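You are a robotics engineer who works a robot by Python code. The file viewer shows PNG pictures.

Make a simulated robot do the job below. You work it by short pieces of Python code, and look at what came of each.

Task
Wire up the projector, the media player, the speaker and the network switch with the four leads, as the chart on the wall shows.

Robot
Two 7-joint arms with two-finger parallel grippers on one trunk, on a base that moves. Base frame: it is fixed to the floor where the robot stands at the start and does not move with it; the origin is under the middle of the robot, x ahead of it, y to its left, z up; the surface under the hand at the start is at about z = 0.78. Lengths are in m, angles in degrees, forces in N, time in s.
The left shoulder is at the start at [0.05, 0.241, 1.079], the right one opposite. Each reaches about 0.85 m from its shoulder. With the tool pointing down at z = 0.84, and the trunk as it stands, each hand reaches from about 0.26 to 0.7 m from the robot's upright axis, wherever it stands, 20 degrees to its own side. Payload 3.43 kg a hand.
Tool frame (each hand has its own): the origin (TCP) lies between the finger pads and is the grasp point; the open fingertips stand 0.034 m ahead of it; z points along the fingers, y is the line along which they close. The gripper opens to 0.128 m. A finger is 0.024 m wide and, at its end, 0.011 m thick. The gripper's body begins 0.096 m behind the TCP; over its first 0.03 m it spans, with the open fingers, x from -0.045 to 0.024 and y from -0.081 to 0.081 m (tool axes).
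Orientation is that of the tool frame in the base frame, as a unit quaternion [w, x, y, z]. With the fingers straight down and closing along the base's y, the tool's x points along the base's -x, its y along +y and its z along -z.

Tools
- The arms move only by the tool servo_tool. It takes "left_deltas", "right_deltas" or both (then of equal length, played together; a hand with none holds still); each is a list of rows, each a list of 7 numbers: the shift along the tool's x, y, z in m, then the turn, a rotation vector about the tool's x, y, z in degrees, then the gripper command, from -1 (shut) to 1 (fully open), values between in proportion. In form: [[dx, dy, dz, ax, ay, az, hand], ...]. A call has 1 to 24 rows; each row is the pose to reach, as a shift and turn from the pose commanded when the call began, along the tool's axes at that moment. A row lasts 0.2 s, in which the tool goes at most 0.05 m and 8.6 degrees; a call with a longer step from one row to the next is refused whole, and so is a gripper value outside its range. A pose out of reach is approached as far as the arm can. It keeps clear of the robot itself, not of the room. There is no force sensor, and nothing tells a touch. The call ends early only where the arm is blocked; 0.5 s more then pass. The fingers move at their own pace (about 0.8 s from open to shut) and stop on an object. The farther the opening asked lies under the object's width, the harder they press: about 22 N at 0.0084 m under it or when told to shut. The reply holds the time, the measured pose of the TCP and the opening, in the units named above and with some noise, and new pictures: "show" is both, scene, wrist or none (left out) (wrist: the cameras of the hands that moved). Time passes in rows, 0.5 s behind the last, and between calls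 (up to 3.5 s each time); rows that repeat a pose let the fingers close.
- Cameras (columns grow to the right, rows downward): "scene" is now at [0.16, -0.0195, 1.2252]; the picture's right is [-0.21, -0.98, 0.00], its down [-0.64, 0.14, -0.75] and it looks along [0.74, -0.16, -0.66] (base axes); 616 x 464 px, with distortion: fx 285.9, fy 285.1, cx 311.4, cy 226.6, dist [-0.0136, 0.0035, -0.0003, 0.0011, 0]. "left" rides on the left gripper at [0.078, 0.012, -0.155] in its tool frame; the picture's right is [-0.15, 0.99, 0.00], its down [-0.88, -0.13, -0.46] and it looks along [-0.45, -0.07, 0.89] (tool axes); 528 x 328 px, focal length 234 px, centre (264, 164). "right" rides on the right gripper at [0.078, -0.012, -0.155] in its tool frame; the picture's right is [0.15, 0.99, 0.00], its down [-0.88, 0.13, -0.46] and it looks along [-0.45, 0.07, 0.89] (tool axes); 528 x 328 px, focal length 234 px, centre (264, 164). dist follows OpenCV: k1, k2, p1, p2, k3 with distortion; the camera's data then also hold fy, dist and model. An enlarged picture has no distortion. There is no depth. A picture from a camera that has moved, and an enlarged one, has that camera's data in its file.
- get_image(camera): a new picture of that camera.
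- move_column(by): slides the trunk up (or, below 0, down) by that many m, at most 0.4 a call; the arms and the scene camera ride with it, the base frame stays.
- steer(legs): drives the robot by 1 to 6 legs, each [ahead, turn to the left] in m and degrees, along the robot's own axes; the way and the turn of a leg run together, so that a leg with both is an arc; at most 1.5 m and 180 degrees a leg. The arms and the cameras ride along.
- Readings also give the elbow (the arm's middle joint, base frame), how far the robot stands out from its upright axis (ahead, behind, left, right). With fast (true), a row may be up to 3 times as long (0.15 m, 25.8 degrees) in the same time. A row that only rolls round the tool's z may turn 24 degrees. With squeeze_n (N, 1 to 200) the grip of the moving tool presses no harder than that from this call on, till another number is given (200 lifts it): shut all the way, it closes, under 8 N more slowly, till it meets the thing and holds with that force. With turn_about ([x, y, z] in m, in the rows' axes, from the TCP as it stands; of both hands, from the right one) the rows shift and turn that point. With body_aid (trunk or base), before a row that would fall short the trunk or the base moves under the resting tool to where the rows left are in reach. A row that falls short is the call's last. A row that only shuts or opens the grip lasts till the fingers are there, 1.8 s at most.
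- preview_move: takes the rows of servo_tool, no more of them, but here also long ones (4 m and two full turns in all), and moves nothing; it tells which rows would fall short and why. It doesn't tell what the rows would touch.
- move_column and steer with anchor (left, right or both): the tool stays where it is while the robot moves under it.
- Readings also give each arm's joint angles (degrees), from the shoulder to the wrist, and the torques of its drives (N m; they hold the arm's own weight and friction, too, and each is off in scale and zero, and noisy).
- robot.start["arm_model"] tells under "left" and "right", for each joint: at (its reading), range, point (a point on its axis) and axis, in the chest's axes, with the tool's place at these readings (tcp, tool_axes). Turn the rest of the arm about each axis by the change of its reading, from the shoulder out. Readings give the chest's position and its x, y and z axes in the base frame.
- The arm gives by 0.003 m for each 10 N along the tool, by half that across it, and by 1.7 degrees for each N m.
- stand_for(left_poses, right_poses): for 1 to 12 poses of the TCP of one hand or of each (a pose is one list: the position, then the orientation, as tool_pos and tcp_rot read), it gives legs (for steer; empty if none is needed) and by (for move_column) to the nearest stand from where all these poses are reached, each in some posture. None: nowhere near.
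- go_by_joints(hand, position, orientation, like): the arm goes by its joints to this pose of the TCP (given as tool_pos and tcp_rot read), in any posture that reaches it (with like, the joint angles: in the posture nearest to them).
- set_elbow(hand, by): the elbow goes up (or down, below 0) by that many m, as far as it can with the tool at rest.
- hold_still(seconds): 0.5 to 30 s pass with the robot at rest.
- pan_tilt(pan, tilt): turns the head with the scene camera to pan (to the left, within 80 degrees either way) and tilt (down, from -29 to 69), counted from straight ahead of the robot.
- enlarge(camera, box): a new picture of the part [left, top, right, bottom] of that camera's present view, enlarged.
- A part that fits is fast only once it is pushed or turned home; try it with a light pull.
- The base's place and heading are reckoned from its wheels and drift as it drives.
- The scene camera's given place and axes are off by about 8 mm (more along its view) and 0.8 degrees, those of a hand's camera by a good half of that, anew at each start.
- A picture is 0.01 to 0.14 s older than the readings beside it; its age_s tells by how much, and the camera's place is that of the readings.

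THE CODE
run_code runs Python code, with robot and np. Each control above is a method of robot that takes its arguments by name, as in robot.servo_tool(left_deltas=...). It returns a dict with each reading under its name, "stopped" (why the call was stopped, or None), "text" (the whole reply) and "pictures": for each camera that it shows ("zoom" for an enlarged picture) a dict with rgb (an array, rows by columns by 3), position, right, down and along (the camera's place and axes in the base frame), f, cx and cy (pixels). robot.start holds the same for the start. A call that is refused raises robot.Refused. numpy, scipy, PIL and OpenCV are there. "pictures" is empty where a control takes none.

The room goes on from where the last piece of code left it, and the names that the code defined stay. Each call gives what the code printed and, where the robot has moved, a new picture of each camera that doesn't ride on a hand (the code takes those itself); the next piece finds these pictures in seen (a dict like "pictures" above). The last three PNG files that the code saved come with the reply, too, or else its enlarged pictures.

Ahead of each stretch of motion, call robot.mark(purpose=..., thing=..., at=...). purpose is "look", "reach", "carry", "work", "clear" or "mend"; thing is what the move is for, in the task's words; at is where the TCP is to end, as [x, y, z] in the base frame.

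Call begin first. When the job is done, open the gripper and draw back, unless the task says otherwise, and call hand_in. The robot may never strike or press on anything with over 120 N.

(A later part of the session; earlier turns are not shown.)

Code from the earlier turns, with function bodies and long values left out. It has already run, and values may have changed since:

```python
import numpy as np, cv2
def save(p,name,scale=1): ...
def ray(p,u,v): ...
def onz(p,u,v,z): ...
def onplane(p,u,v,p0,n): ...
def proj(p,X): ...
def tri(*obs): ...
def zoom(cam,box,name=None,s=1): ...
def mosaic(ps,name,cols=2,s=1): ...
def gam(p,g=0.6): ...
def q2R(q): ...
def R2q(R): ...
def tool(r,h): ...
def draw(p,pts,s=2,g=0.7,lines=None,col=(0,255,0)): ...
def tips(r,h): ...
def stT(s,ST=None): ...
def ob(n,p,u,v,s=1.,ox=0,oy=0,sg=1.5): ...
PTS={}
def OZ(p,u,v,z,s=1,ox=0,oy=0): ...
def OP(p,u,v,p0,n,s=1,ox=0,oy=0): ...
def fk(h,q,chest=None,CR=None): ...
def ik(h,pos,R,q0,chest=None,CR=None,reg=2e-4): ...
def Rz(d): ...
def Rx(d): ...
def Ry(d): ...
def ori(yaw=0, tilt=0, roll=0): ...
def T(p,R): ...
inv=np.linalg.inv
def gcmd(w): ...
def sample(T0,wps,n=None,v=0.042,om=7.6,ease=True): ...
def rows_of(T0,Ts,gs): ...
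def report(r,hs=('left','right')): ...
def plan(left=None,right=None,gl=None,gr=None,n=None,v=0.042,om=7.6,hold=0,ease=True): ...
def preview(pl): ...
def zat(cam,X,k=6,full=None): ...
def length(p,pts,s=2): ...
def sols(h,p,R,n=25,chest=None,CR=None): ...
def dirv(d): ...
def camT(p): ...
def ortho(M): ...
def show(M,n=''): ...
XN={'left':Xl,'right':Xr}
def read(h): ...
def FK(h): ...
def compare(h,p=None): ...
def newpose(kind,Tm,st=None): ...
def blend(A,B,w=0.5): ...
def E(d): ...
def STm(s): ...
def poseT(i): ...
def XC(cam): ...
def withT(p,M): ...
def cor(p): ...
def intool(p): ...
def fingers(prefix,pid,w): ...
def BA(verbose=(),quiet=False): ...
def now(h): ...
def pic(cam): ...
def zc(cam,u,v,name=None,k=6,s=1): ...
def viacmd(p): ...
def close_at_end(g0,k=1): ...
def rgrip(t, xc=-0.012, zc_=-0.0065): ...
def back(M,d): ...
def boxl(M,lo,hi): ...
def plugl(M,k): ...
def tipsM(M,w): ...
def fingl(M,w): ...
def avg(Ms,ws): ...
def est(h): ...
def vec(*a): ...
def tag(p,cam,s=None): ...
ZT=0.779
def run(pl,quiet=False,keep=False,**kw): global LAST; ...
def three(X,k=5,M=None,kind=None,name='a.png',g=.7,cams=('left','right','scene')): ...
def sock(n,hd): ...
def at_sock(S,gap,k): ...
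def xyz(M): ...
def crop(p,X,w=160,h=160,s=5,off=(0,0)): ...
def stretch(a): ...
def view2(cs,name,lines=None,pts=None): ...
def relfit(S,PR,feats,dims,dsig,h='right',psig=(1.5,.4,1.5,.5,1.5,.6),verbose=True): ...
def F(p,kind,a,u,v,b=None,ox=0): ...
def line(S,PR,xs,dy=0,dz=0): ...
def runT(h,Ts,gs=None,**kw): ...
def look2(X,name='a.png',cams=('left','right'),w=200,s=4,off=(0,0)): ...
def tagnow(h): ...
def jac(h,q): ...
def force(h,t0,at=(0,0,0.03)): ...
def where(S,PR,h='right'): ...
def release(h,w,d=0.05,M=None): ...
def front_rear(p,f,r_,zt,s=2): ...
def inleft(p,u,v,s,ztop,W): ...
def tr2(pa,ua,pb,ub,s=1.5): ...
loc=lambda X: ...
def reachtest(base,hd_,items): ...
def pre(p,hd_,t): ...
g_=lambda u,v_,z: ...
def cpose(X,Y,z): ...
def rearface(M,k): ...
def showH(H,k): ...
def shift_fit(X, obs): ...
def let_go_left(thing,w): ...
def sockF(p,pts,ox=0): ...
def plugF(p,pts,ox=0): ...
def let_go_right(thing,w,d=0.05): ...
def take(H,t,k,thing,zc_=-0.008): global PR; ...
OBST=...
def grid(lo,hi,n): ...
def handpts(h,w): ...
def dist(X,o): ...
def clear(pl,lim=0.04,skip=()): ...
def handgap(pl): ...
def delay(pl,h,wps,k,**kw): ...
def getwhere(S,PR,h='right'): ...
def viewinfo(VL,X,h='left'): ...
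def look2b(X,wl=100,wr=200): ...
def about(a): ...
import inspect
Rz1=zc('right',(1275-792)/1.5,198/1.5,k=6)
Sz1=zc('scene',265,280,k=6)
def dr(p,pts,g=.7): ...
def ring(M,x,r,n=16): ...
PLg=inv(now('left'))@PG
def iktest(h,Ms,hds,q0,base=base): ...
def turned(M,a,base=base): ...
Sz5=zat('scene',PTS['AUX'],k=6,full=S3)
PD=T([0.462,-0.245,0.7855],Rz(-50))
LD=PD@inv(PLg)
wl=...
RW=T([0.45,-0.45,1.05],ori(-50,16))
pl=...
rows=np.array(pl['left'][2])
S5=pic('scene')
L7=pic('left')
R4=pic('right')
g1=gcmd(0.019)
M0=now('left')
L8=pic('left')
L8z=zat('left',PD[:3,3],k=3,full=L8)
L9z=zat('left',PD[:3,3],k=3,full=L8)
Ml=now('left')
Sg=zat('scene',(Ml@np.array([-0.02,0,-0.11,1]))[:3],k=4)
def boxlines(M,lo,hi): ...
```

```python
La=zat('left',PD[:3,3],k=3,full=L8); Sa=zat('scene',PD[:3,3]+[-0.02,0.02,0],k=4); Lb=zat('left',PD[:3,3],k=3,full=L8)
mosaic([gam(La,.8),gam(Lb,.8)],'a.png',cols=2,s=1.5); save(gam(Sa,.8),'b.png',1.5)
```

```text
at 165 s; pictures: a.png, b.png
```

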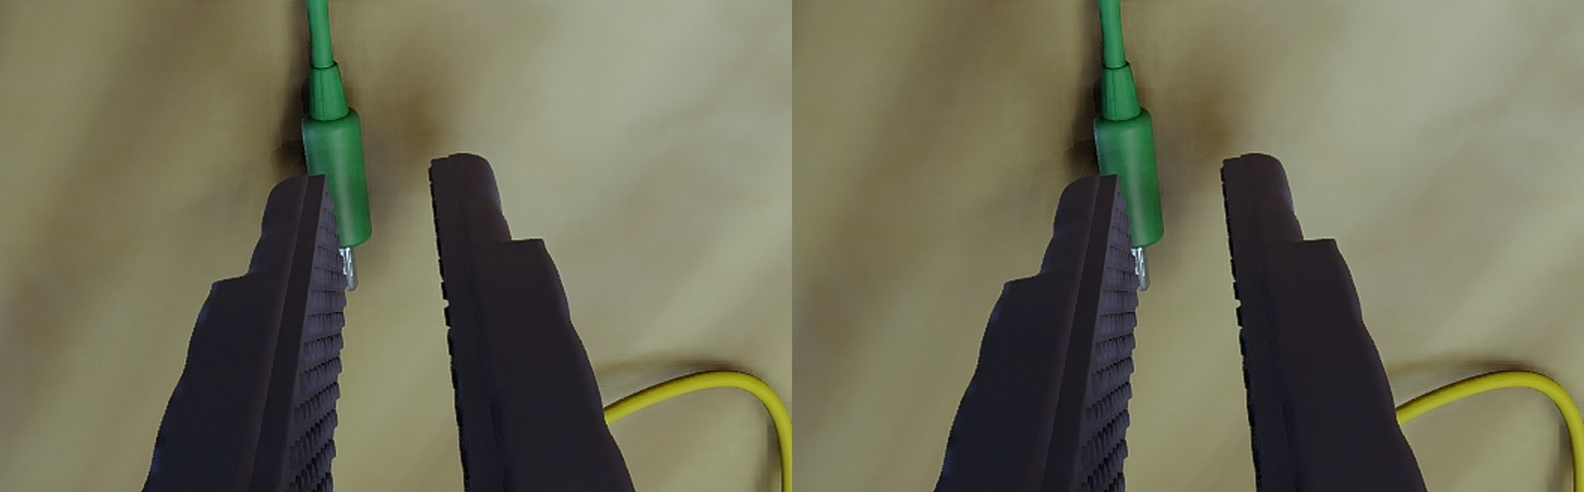

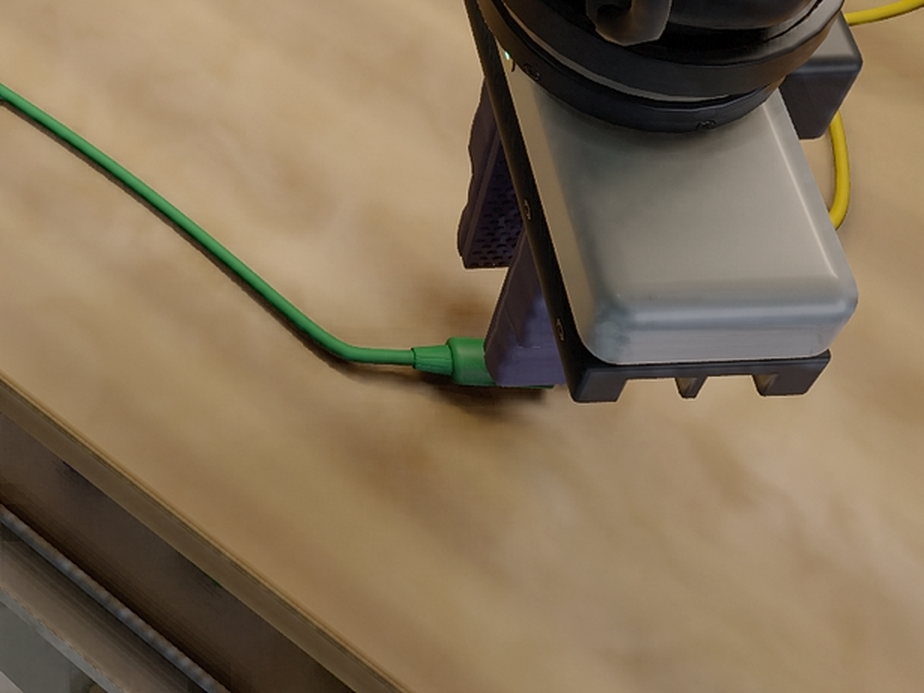

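```python
rr=OZ(Lb,331,117,0.785,1.5); tip=OZ(Lb,351,290,0.785,1.5); bo=OZ(Lb,325,68,0.785,1.5)
hd=np.degrees(np.arctan2(*(tip-bo)[1::-1])); print(rr,tip,hd,np.linalg.norm(tip-rr))
PG=T(tip-0.0138*Rz(hd)[:,0],Rz(hd))
for i in range(2):
    pass
GR=PG@rgrip(14,-0.007,0.0003); HV=T([0,0,0.03],np.eye(3))@GR
LR=T([0.50,0.03,0.98],ori(-20,8,-15))
pl=plan(left=[T([0.0,0.02,0.05],np.eye(3))@now('left'),LR],right=[T([0,-0.03,0.07],np.eye(3))@HV,HV],gl=gcmd(0.03),gr=gcmd(0.028),n=12)
lt,_=sample(now('left'),[T([0.0,0.02,0.05],np.eye(3))@now('left'),LR],9); lt=lt+[lt[-1]]*3
pl['left']=(lt,pl['left'][1],rows_of(now('left'),lt,pl['left'][1]))
delay(pl,'right',[T([0,-0.03,0.07],np.eye(3))@HV,HV],2)
preview(pl); clear(pl,lim=0.03); handgap(pl)
```

```text
[ 0.4352 -0.2269  0.785 ] [ 0.4595 -0.2599  0.785 ] -53.49522219174823 0.04100304070813822
12 rows: every row is in reach
left clear: {} q [  70.   71.  -57.  107.  -80.   93. -162.]
right clear: {} q [  93.   -7. -108.   93.   86.  -84.  154.]
hand gap [128, 136, 145, 145, 144, 149, 160, 179, 183, 168, 152, 146]
at 165 s; pictures: scene
```

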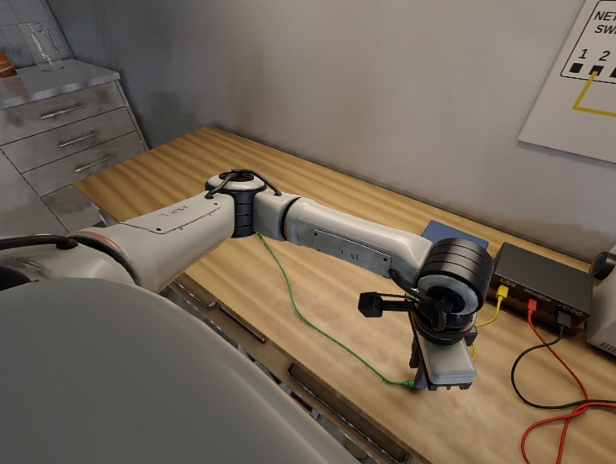

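```python
LR=T([0.50,0.04,0.98],ori(0,8,-15))
lt,_=sample(now('left'),[T([0.0,0.02,0.05],np.eye(3))@now('left'),LR],10); lt=lt+[lt[-1]]*2
pl['left']=(lt,pl['left'][1],rows_of(now('left'),lt,pl['left'][1])); handgap(pl)
robot.mark(purpose='reach',thing='green lead, first plug',at=xyz(GR))
run(pl,keep=True)
R5=pic('right'); R5z=zat('right',(PG@np.array([-0.012,0,0.005,1]))[:3],k=4,full=R5)
def gpts(M): return ring(M,0,.006)+ring(M,-.0275,.006)+[(M@np.array([.0138,0,0,1]))[:3]]
save(draw(cor(R5z),gpts(PG),2,.8,col=(255,0,0)),'a.png')
L10=pic('left'); save(gam(L10,.8),'b.png',2)
```

```text
hand gap [128, 134, 137, 129, 119, 120, 130, 146, 167, 176, 159, 152]
t 168.0 rows 12 stopped None
  left [0.4924, 0.0357, 0.9804] w 0.0298 q [67.0, 75.0, -54.8, 112.1, -83.3, 88.7, -142.7] tq [9.38, 4.99, 7.78, -0.43, 0.23, -0.28, 0.03]
  read-cmd(tool) [ 0.5305  1.3092 -0.847 ] [ 0.1089 -0.1756  0.0879]
  fk-cmd(tool)   [ 0.2863  1.9192 -0.0098] [ 0.0169 -0.1133  0.0641]
  right [0.4283, -0.2317, 0.8449] w 0.0281 q [92.8, -7.7, -108.1, 92.5, 85.7, -83.9, 154.1] tq [13.86, 0.64, 7.59, 0.44, -0.22, -0.32, -0.03]
  read-cmd(tool) [1.7469 0.1536 0.0663] [-0.1285  0.1762 -0.0186]
  fk-cmd(tool)   [2.6513 0.9197 0.8836] [-0.0078  0.06    0.0595]
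at 168 s; pictures: scene, a.png, b.png
```

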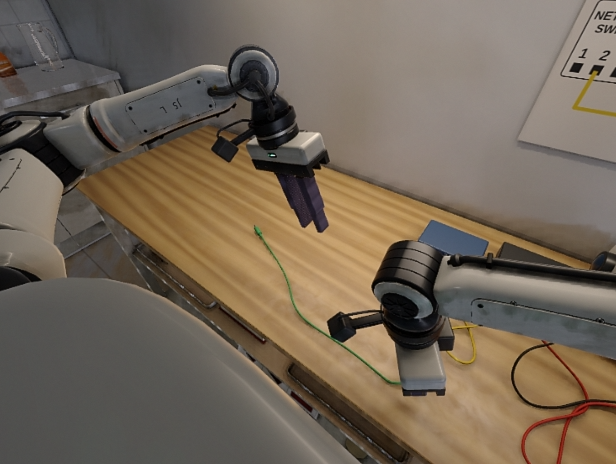

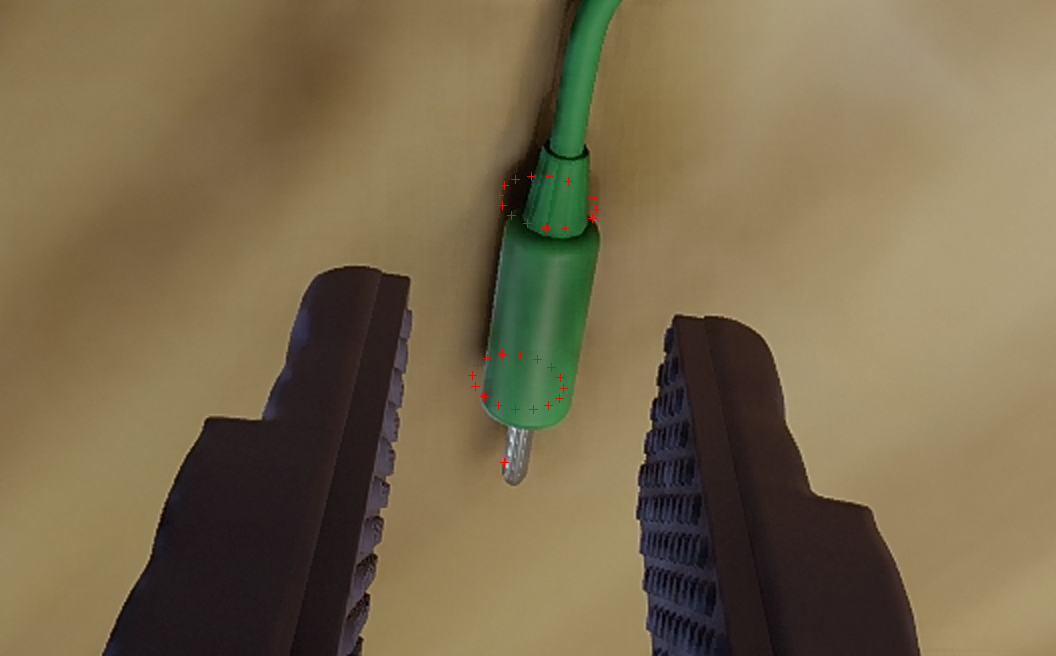

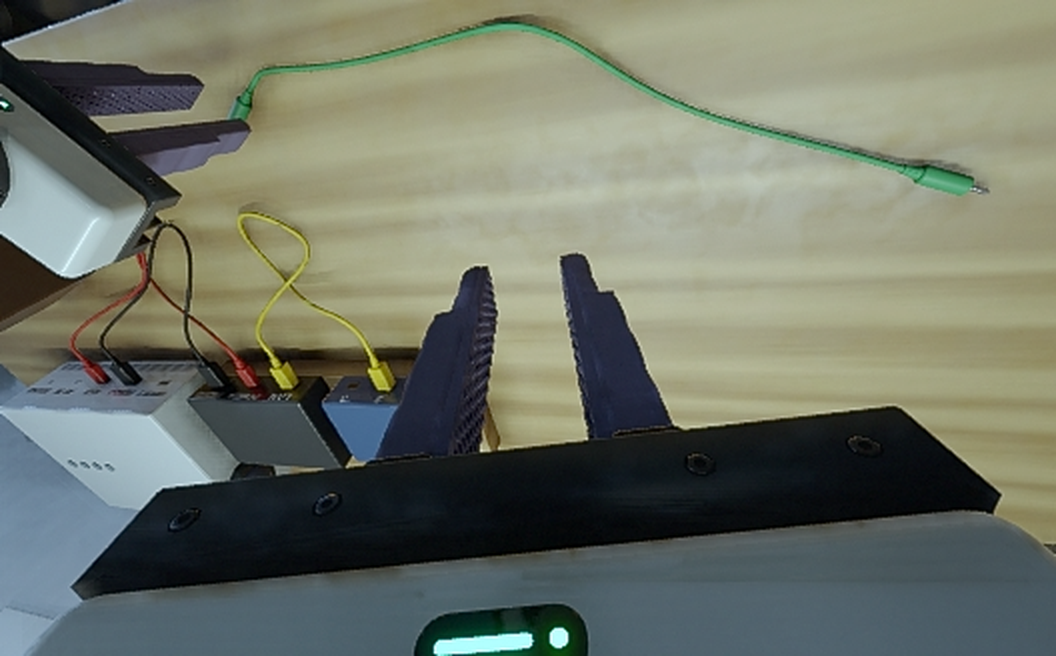

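```python
Xc=(PG@np.array([-0.025,0,0.012,1]))[:3]
L10z=zat('left',Xc,k=6,full=L10); Sb=zat('scene',Xc,k=6)
Mr=poseT(R5z['pid']); w=0.0281
tp=[(Mr@np.array([x,s*w/2,0.034,1]))[:3] for x in (-.012,.012) for s in (-1,1)]
bo3=(PG@np.array([-0.039,0,0,1]))[:3]
save(draw(cor(L10z),gpts(PG)+tp,2,.7,col=(255,0,0)),'a.png'); save(draw(cor(Sb),gpts(PG)+tp,2,.7,col=(255,0,0)),'b.png')
save(draw(cor(R5z),tp,2,.7,col=(255,0,0)),'c.png')
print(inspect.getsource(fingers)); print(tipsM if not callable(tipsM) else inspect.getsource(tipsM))
```

```text
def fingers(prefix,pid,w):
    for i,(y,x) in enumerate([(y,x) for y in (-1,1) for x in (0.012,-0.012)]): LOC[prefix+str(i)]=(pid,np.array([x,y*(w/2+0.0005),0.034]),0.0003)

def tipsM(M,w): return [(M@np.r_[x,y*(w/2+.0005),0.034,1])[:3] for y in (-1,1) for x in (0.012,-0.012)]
at 168 s; pictures: a.png, b.png, c.png
```

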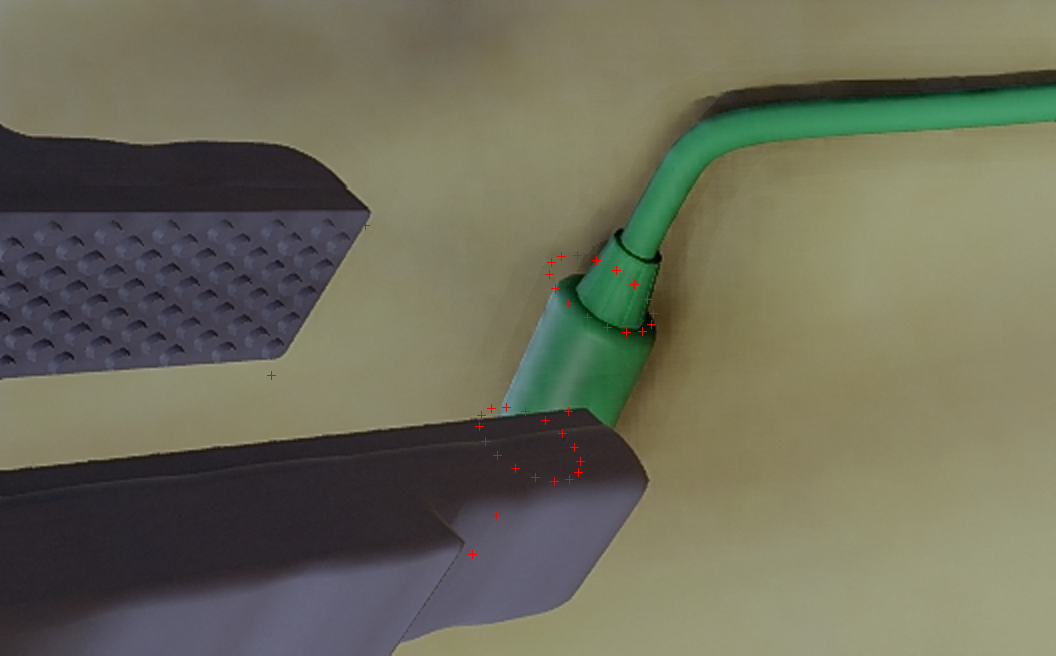

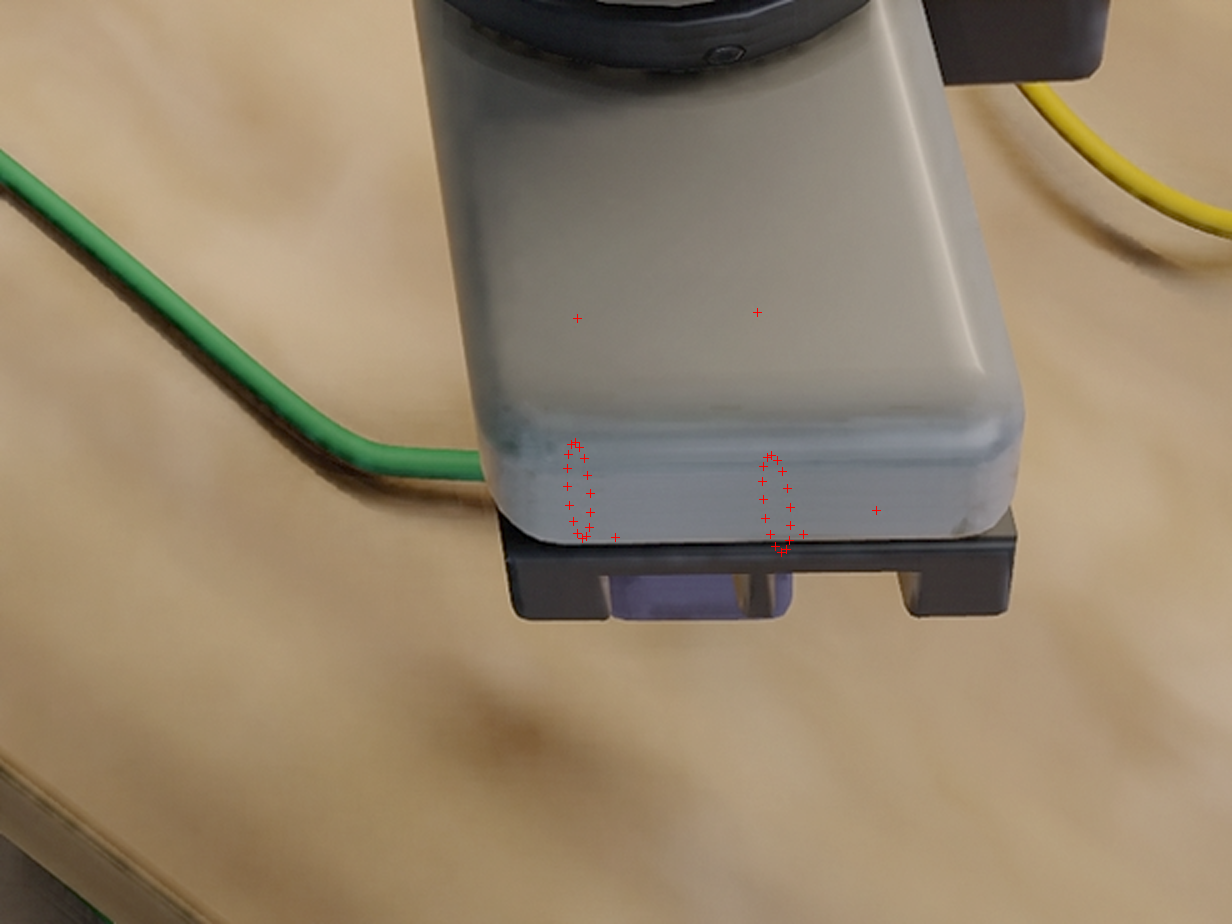

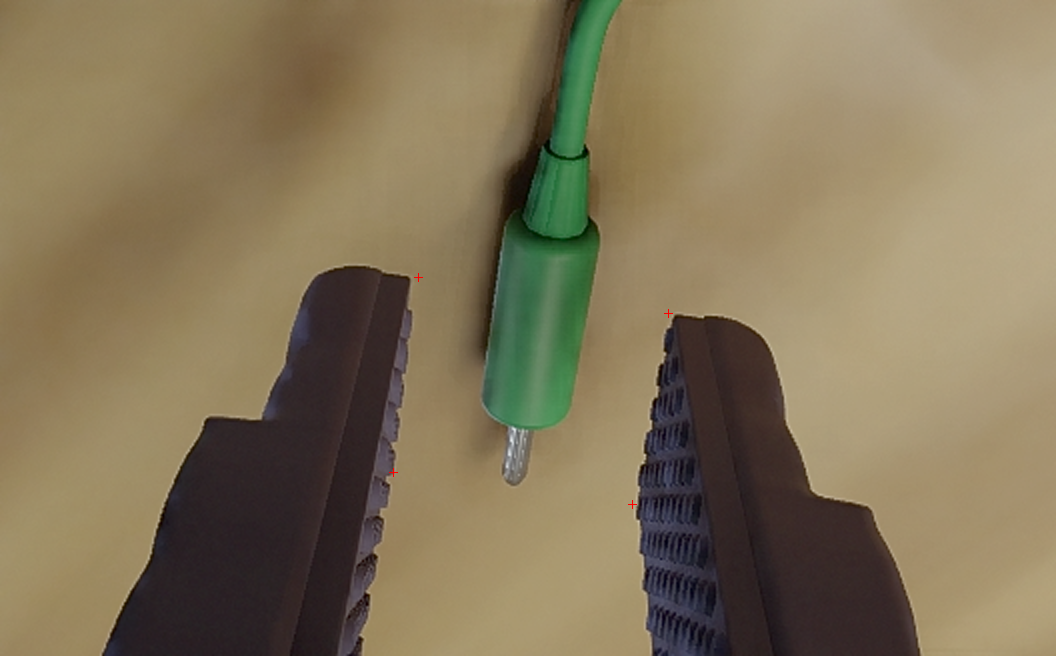

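```python
cR=cor(R5z); cL=cor(L10z)
tt=[(Mr@np.r_[x,y*(w/2+.0009),0.034,1])[:3] for y in (-1,1) for x in (0.012,-0.012)]
print(proj(cR,np.array(tt))*2); uvp=proj(cL,np.array(tt))*2; print(uvp)
obsL=np.array([[371,211],[281,359],[587,407]]); dlt=(obsL-uvp[:3]); print(dlt)
dm=dlt.mean(0)
Dm=now('right')@inv(Mr)
for nm,a,b in (('boot',(567,150),(639,244)),('rear',(552,226),(605,304))):
    X,e=tri((cR,a[0]/2,a[1]/2),(cL,(b[0]-dm[0])/2,(b[1]-dm[1])/2)); print(nm,X,np.round(e,4),(Dm@np.r_[X,1])[:3])
    X,e=tri((cR,a[0]/2,a[1]/2),(cL,(b[0])/2,(b[1])/2)); print(nm,'raw',X,np.round(e,4))
print(Dm[:3,3],(inv(now('right'))@Mr)[:3,3])
```

```text
[[409.0857 275.7737]
 [385.3006 470.2812]
 [675.7611 313.2221]
 [639.0641 504.405 ]]
[[357.4049 218.0066]
 [263.8844 368.7854]
 [574.2654 416.7845]
 [477.8832 558.9814]]
[[13.5951 -7.0066]
 [17.1156 -9.7854]
 [12.7346 -9.7845]]
boot [ 0.4309 -0.2193  0.7865] [0.0002 0.0002] [ 0.4309 -0.2193  0.7865]
boot raw [ 0.4311 -0.2198  0.7837] [0.0011 0.0011]
rear [ 0.4368 -0.2277  0.7872] [0.0001 0.0001] [ 0.4368 -0.2277  0.7872]
rear raw [ 0.4371 -0.2282  0.7845] [0.001 0.001]
[-0.  0.  0.] [0. 0. 0.]
at 168 s; pictures: none, as the robot has not moved
```

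```python
za=0.786
tip=OZ(R5z,514,486,za,2); bo=OZ(R5z,567,150,za,2); rr=OZ(R5z,552,226,za,2)
hd=np.degrees(np.arctan2(*(tip-bo)[1::-1])); print(tip,rr,hd,np.linalg.norm(tip-rr))
PG=T(rr+0.0275*Rz(hd)[:,0],Rz(hd))
GR=PG@rgrip(14,-0.007,0.0003); g0=gcmd(0.028)
runT('right',[T([0,0,0.008],np.eye(3))@GR,GR,GR],[g0,g0,-1.],keep=True)
R6=pic('right'); R6z=zat('right',(PG@np.array([-0.012,0,0.0,1]))[:3],k=5,full=R6); L11z=zat('left',Xc,k=6,full=L10)
PR=inv(now('right'))@PG
save(draw(intool(R6z),gpts(PR),2,.8,col=(255,0,0)),'a.png'); save(draw(cor(L11z),gpts(PG),2,.7,col=(255,0,0)),'b.png')
```

```text
[ 0.4629 -0.2613  0.786 ] [ 0.4374 -0.2283  0.786 ] -52.7847875107827 0.041713060721338346
t 169.5 rows 3 stopped None
  right [0.4312, -0.2341, 0.8167] w 0.0106 q [91.0, -8.4, -111.4, 91.0, 83.9, -80.8, 153.3] tq [13.5, -0.38, 7.08, 0.51, -0.15, -0.38, -0.03]
  read-cmd(tool) [ 0.6987  0.0095 -0.4968] [-0.1018  0.0739 -0.086 ]
  fk-cmd(tool)   [ 1.1364  0.8656 -1.6935] [-0.1077  0.0241 -0.121 ]
at 170 s; pictures: scene, a.png, b.png
```

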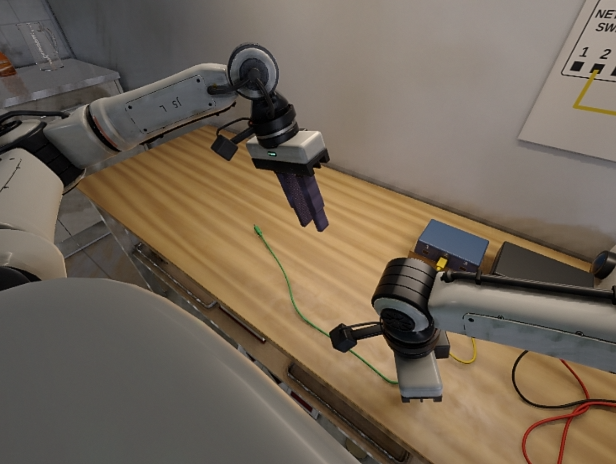

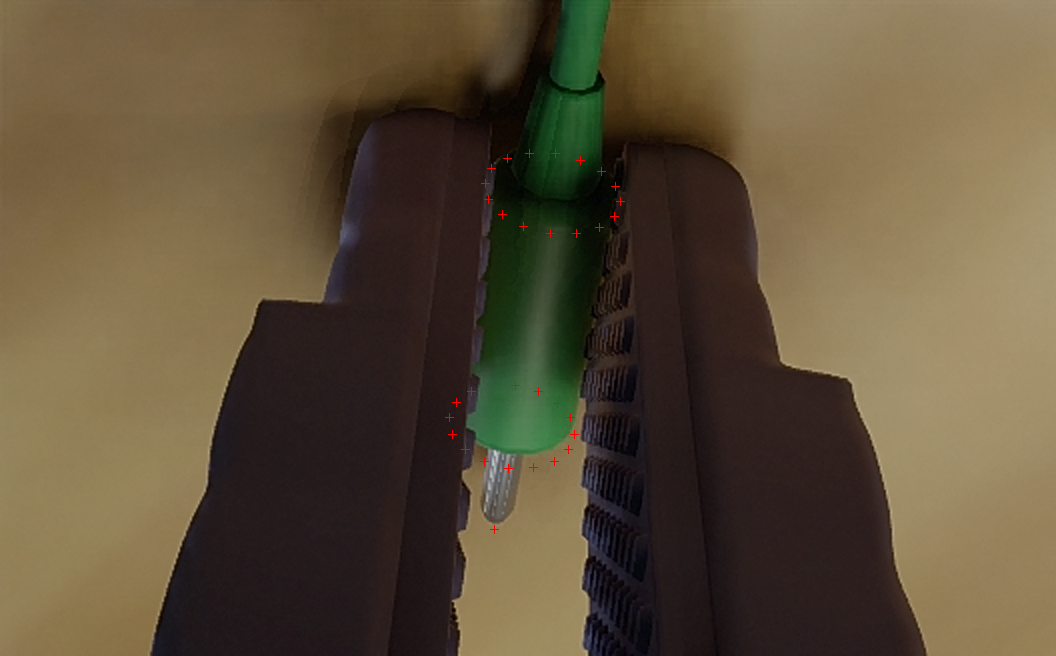

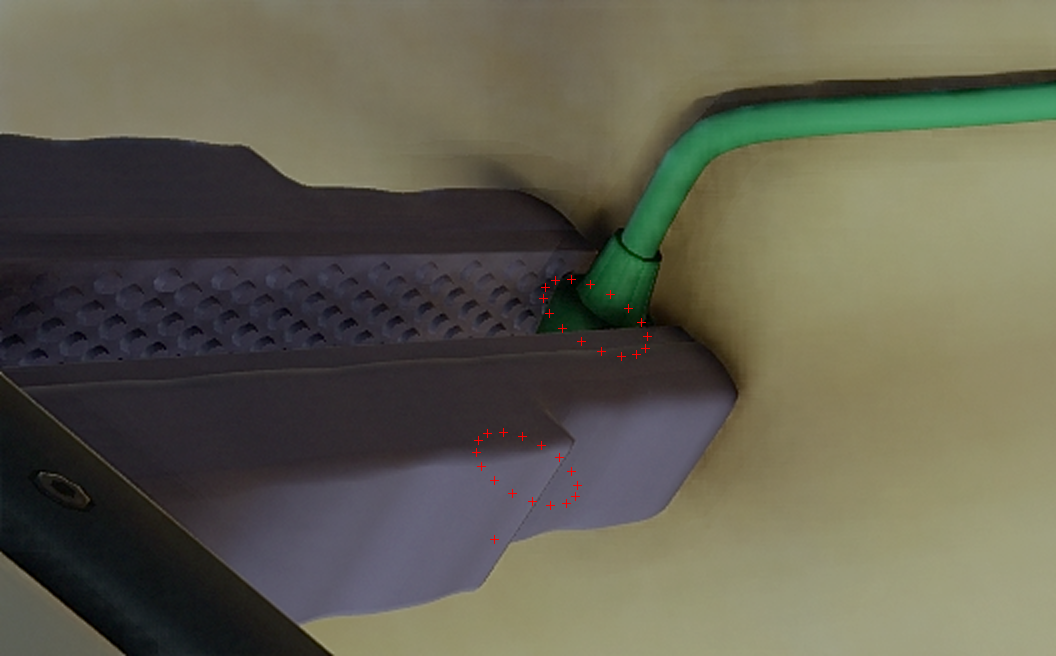

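```python
def hdg(p,a,b,z):
    A_=OZ(p,*a,z,2); B_=OZ(p,*b,z,2); d=A_-B_; return round(np.degrees(np.arctan2(d[1],d[0]))%180-90,2),A_.round(4),B_.round(4)
print(hdg(Rz1,(614,3),(275,449),ZT+.001)); print(hdg(Sz1,(546,889),(757,352),ZT+.001)); print(hdg(Sz5,(170,864),(608,517),ZT+.001))
print('text',hdg(Rz1,(681,150),(359,541),0.833), hdg(Sz1,(538,608),(698,222),0.833))
def handpts(h,w):
    P={'tip':np.r_[grid((-.012,w/2,0.008),(.012,w/2+.011,.034),(3,2,3)),grid((-.012,-w/2-.011,0.008),(.012,-w/2,.034),(3,2,3))],
       'finger':np.r_[grid((-.013,w/2,-.096),(.013,w/2+.018,.008),(2,2,8)),grid((-.013,-w/2-.018,-.096),(.013,-w/2,.008),(2,2,8))],
       'body':grid((-.024,-max(.063,w/2+.017),-.14),(.024,max(.063,w/2+.017),-.096),(3,11,3)),'box':grid((-.045,-.02,-.15),(-.02,.02,-.10),(2,3,4)),
       'wrist':np.array([[.04*np.cos(a),.04*np.sin(a),z] for a in np.linspace(0,6.28,12) for z in np.linspace(-.27,-.14,6)])}
    P['cam']=(XN[h]@np.c_[grid((-.015,-.015,-.034),(.015,.015,-.003),(3,3,2)),np.ones(18)].T).T[:,:3]
    return P
AH=21.3
OBST['speaker']=(T([PTS['AUX'][0],PTS['AUX'][1],ZT],Rz(AH)),(0,-0.037,0),(0.162,0.097,0.216))
PR=PR@T([-0.0006,0,-0.0004],np.eye(3))
SK=sock('AUX',AH)
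PRE=at_sock(SK,0.008,'G')@inv(PR); print(xyz(PRE))
wr=[T([0.005,-0.01,0.04],np.eye(3))@now('right'),T([0.475,-0.34,0.92],ori(-52,14)),T([0.465,-0.46,0.94],ori(-48,14)),T([0.395,-0.56,0.945],ori(-35,14)),T([0.39,-0.64,0.925],ori(-8,14)),at_sock(SK,0.028,'G')@T([0,0,0.012],np.eye(3))@inv(PR),PRE]
pl=plan(right=wr,gr=-1.,v=0.04)
preview(pl); clear(pl,lim=0.035)
print([round(dist(((M@PR)@np.array([0.0138,0,0,1]))[None,:3],'speaker').min()*1000) for M in pl['right'][0]])
```

```text
(np.float64(21.9), array([ 0.4457, -0.6053,  0.78  ]), array([ 0.4844, -0.7016,  0.78  ]))
(np.float64(20.81), array([ 0.4395, -0.5899,  0.78  ]), array([ 0.4817, -0.7008,  0.78  ]))
(np.float64(21.16), array([ 0.4395, -0.592 ,  0.78  ]), array([ 0.4817, -0.7012,  0.78  ]))
text (np.float64(21.09), array([ 0.4482, -0.6062,  0.833 ]), array([ 0.4792, -0.6864,  0.833 ])) (np.float64(21.21), array([ 0.448 , -0.6091,  0.833 ]), array([ 0.4788, -0.6884,  0.833 ]))
[0.4236502213984046, -0.689419253372428, 0.8581244232152091]
20 rows: every row is in reach
right clear: {('tip', 'speaker'): (16, 12), ('tip', 'table'): (11, 1), ('finger', 'speaker'): (19, 13), ('box', 'speaker'): (29, 20)} q [ 135.  102. -145.  125.   76.  -73.    6.]
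[285, 268, 237, 202, 167, 132, 99, 65, 41, 25, 7, 11, 18, 23, 27, 31, 33, 33, 25, 8]
at 170 s; pictures: scene
```

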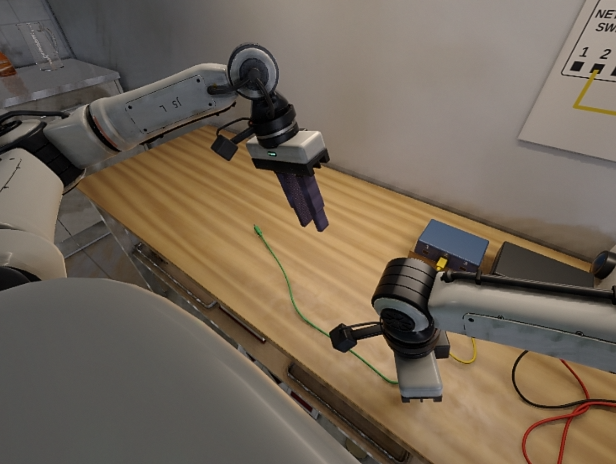

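```python
wr=[T([0.005,-0.01,0.04],np.eye(3))@now('right'),T([0.465,-0.34,0.915],ori(-62,14)),T([0.44,-0.47,0.94],ori(-76,14)),T([0.388,-0.575,0.942],ori(-69,14)),T([0.398,-0.65,0.938],ori(-40,14)),T([0.403,-0.69,0.918],ori(-3,14)),at_sock(SK,0.024,'G')@T([0,0,0.012],np.eye(3))@inv(PR),PRE]
pl=plan(right=wr,gr=-1.,v=0.042,om=8.0)
preview(pl); clear(pl,lim=0.035)
print([round(dist(((M@PR)@np.array([0.0138,0,0,1]))[None,:3],'speaker').min()*1000) for M in pl['right'][0]])
```

```text
23 rows: every row is in reach
right clear: {('tip', 'speaker'): (19, 11), ('tip', 'table'): (12, 1), ('finger', 'speaker'): (16, 11), ('box', 'speaker'): (29, 23)} q [ 109.   97. -122.  125.   78.  -66.    8.]
[285, 264, 229, 191, 154, 119, 85, 53, 26, 27, 42, 42, 41, 39, 37, 36, 35, 33, 31, 29, 27, 24, 8]
at 170 s; pictures: scene
```

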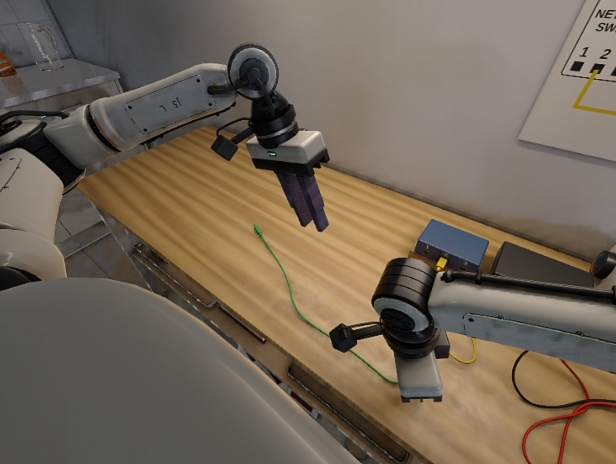

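```python
robot.mark(purpose='carry',thing='green lead, first plug to speaker AUX',at=xyz(PRE))
run(pl,keep=True)
r=robot.pan_tilt(pan=-25,tilt=50); LAST=r
S6=pic('scene'); R7=pic('right'); L12=pic('left')
save(gam(S6,.7),'s.png',2); mosaic([gam(L12,.8),gam(R7,.7)],'w.png',cols=2,s=1.5)
```

```text
t 174.6 rows 23 stopped None
  right [0.4221, -0.6955, 0.8578] w 0.0106 q [107.7, 96.6, -121.9, 124.2, 77.8, -65.5, 8.2] tq [5.81, -3.01, 7.29, 1.69, -0.15, 0.23, -0.07]
  read-cmd(tool) [-2.7456 -1.241   1.0189] [ 0.3278 -0.0861 -0.052 ]
  fk-cmd(tool)   [-2.2694 -0.0251  0.8517] [ 0.343  -0.0566 -0.0985]
at 176 s; pictures: scene, s.png, w.png
```

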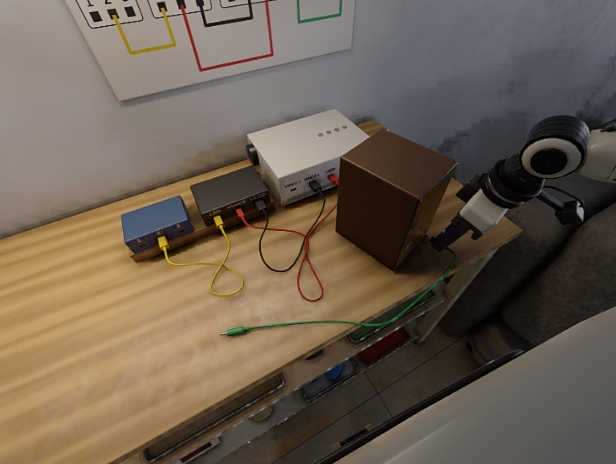

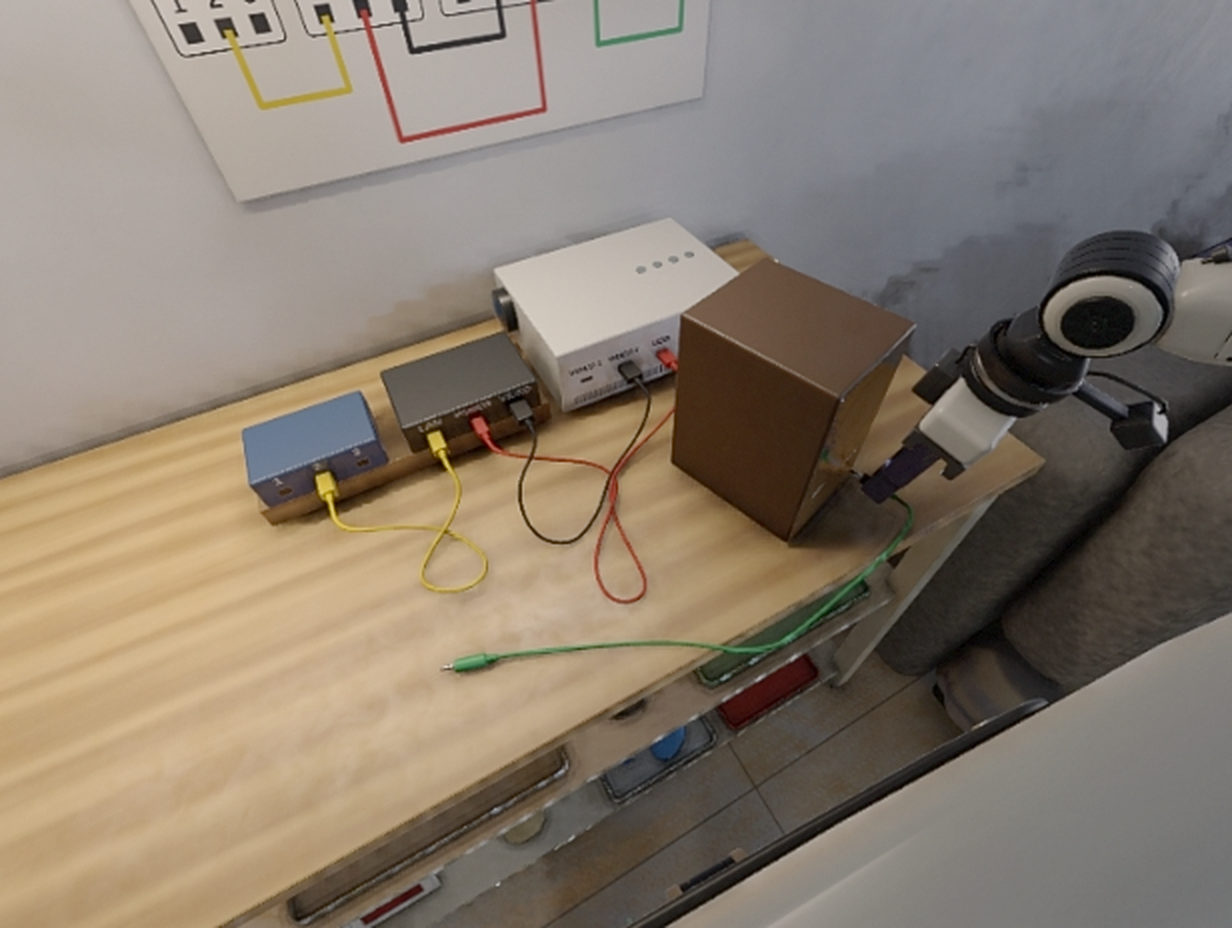

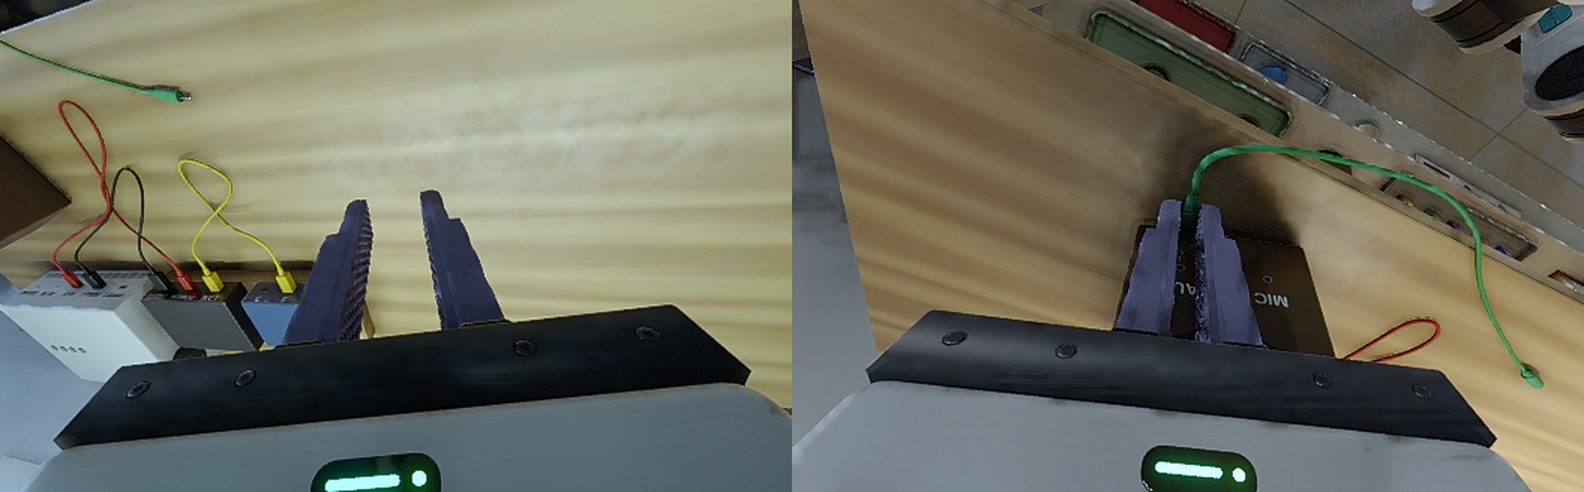

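```python
Fa=zc('scene',236,331,k=6)
R7z=zat('right',PTS['AUX']+[-0.008,-0.003,0],k=6,full=R7); S6z=zat('scene',PTS['AUX'],k=6,full=S6)
R7w=zat('right',PTS['AUX']+[-0.008,0.025,0],k=3,full=R7)
Fb=zc('scene',236,331,k=6)
mosaic([gam(Fa,.8),gam(Fb,.8)],'a.png',cols=2,s=1.2)
cr=crop(R7z,PTS['AUX']+[-0.008,-0.003,0],200,200,4); cs=crop(S6z,PTS['AUX']+[-0.012,-0.005,0],200,200,4)
mosaic([stretch(gam(cr,.6)),stretch(gam(cs,.6))],'b.png',cols=2); save(gam(R7w,.5),'c.png',2)
```

```text
at 176 s; pictures: a.png, b.png, c.png
```

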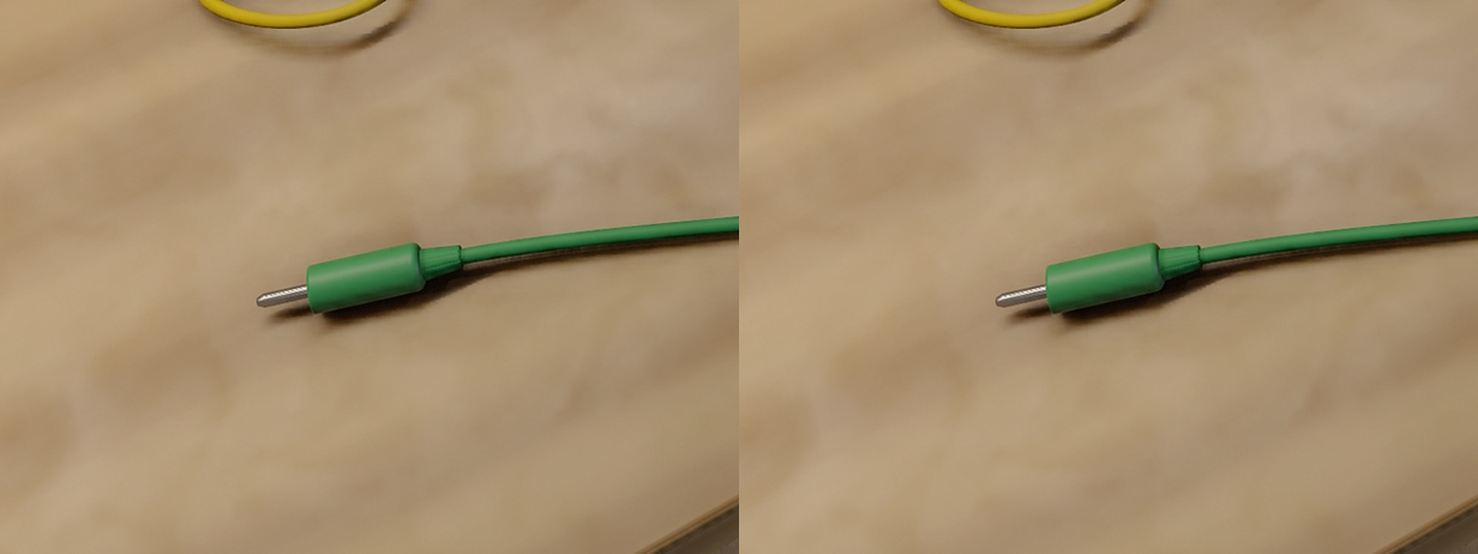

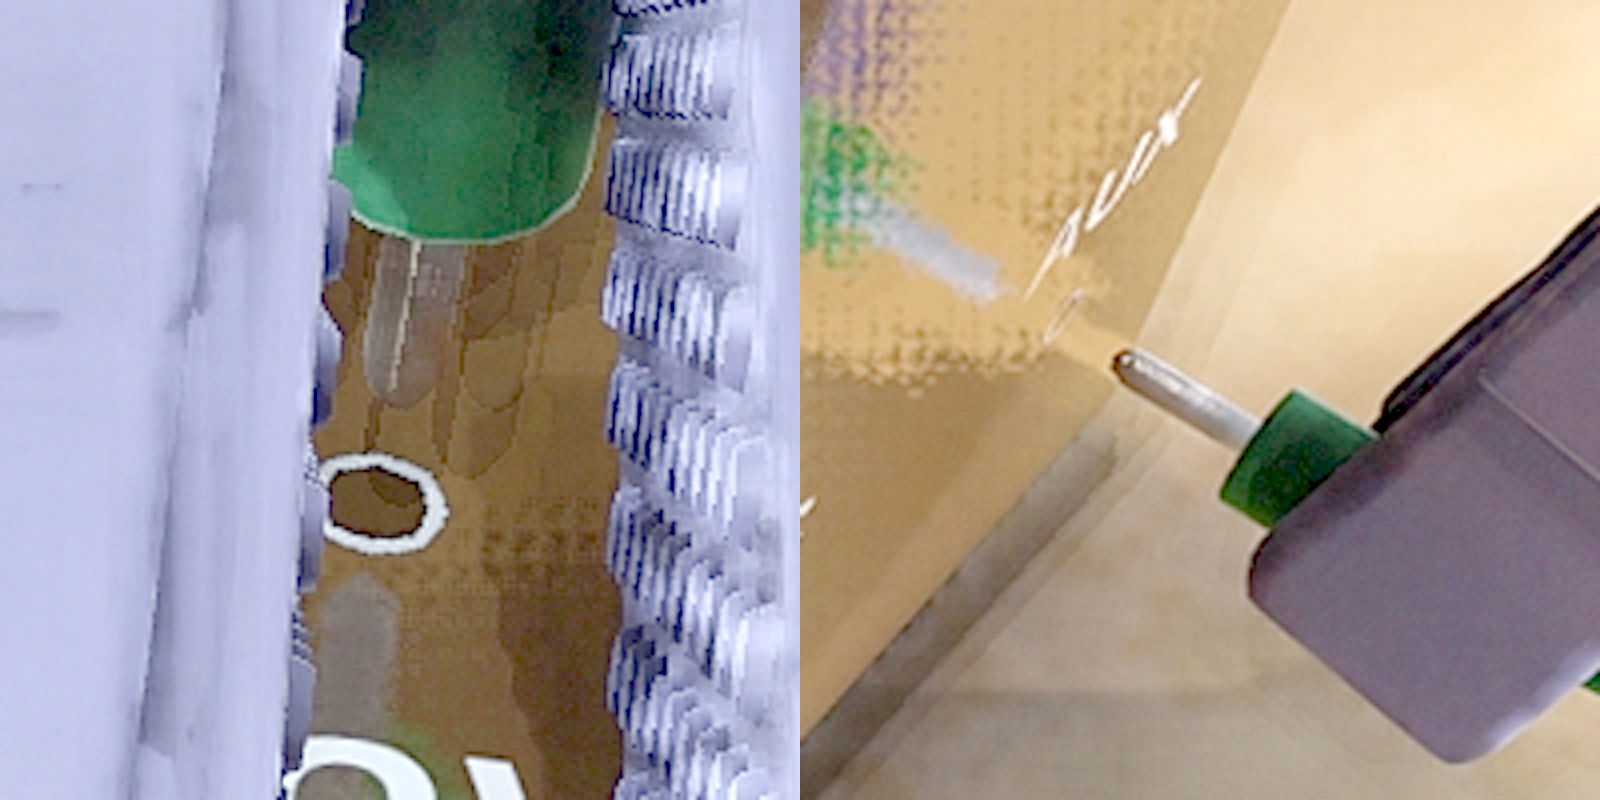

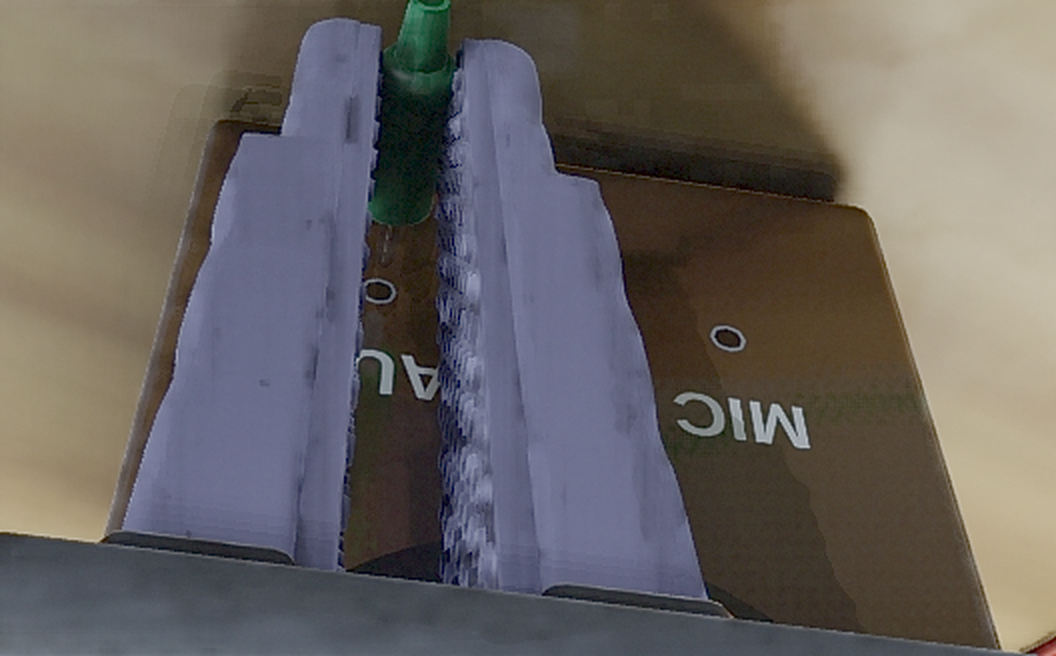

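```python
Xm=((now('right')@PR)@np.array([-0.012,0,0,1]))[:3]
cs2=crop(S6z,Xm,240,240,4); R7y=zat('right',Xm+[-0.006,-0.002,0],k=6,full=R7); cr2=crop(R7y,Xm+[-0.008,-0.003,0],240,240,4)
mosaic([stretch(gam(cr2,.6)),stretch(gam(cs2,.6))],'b.png',cols=2)
```

```text
at 176 s; pictures: b.png
```

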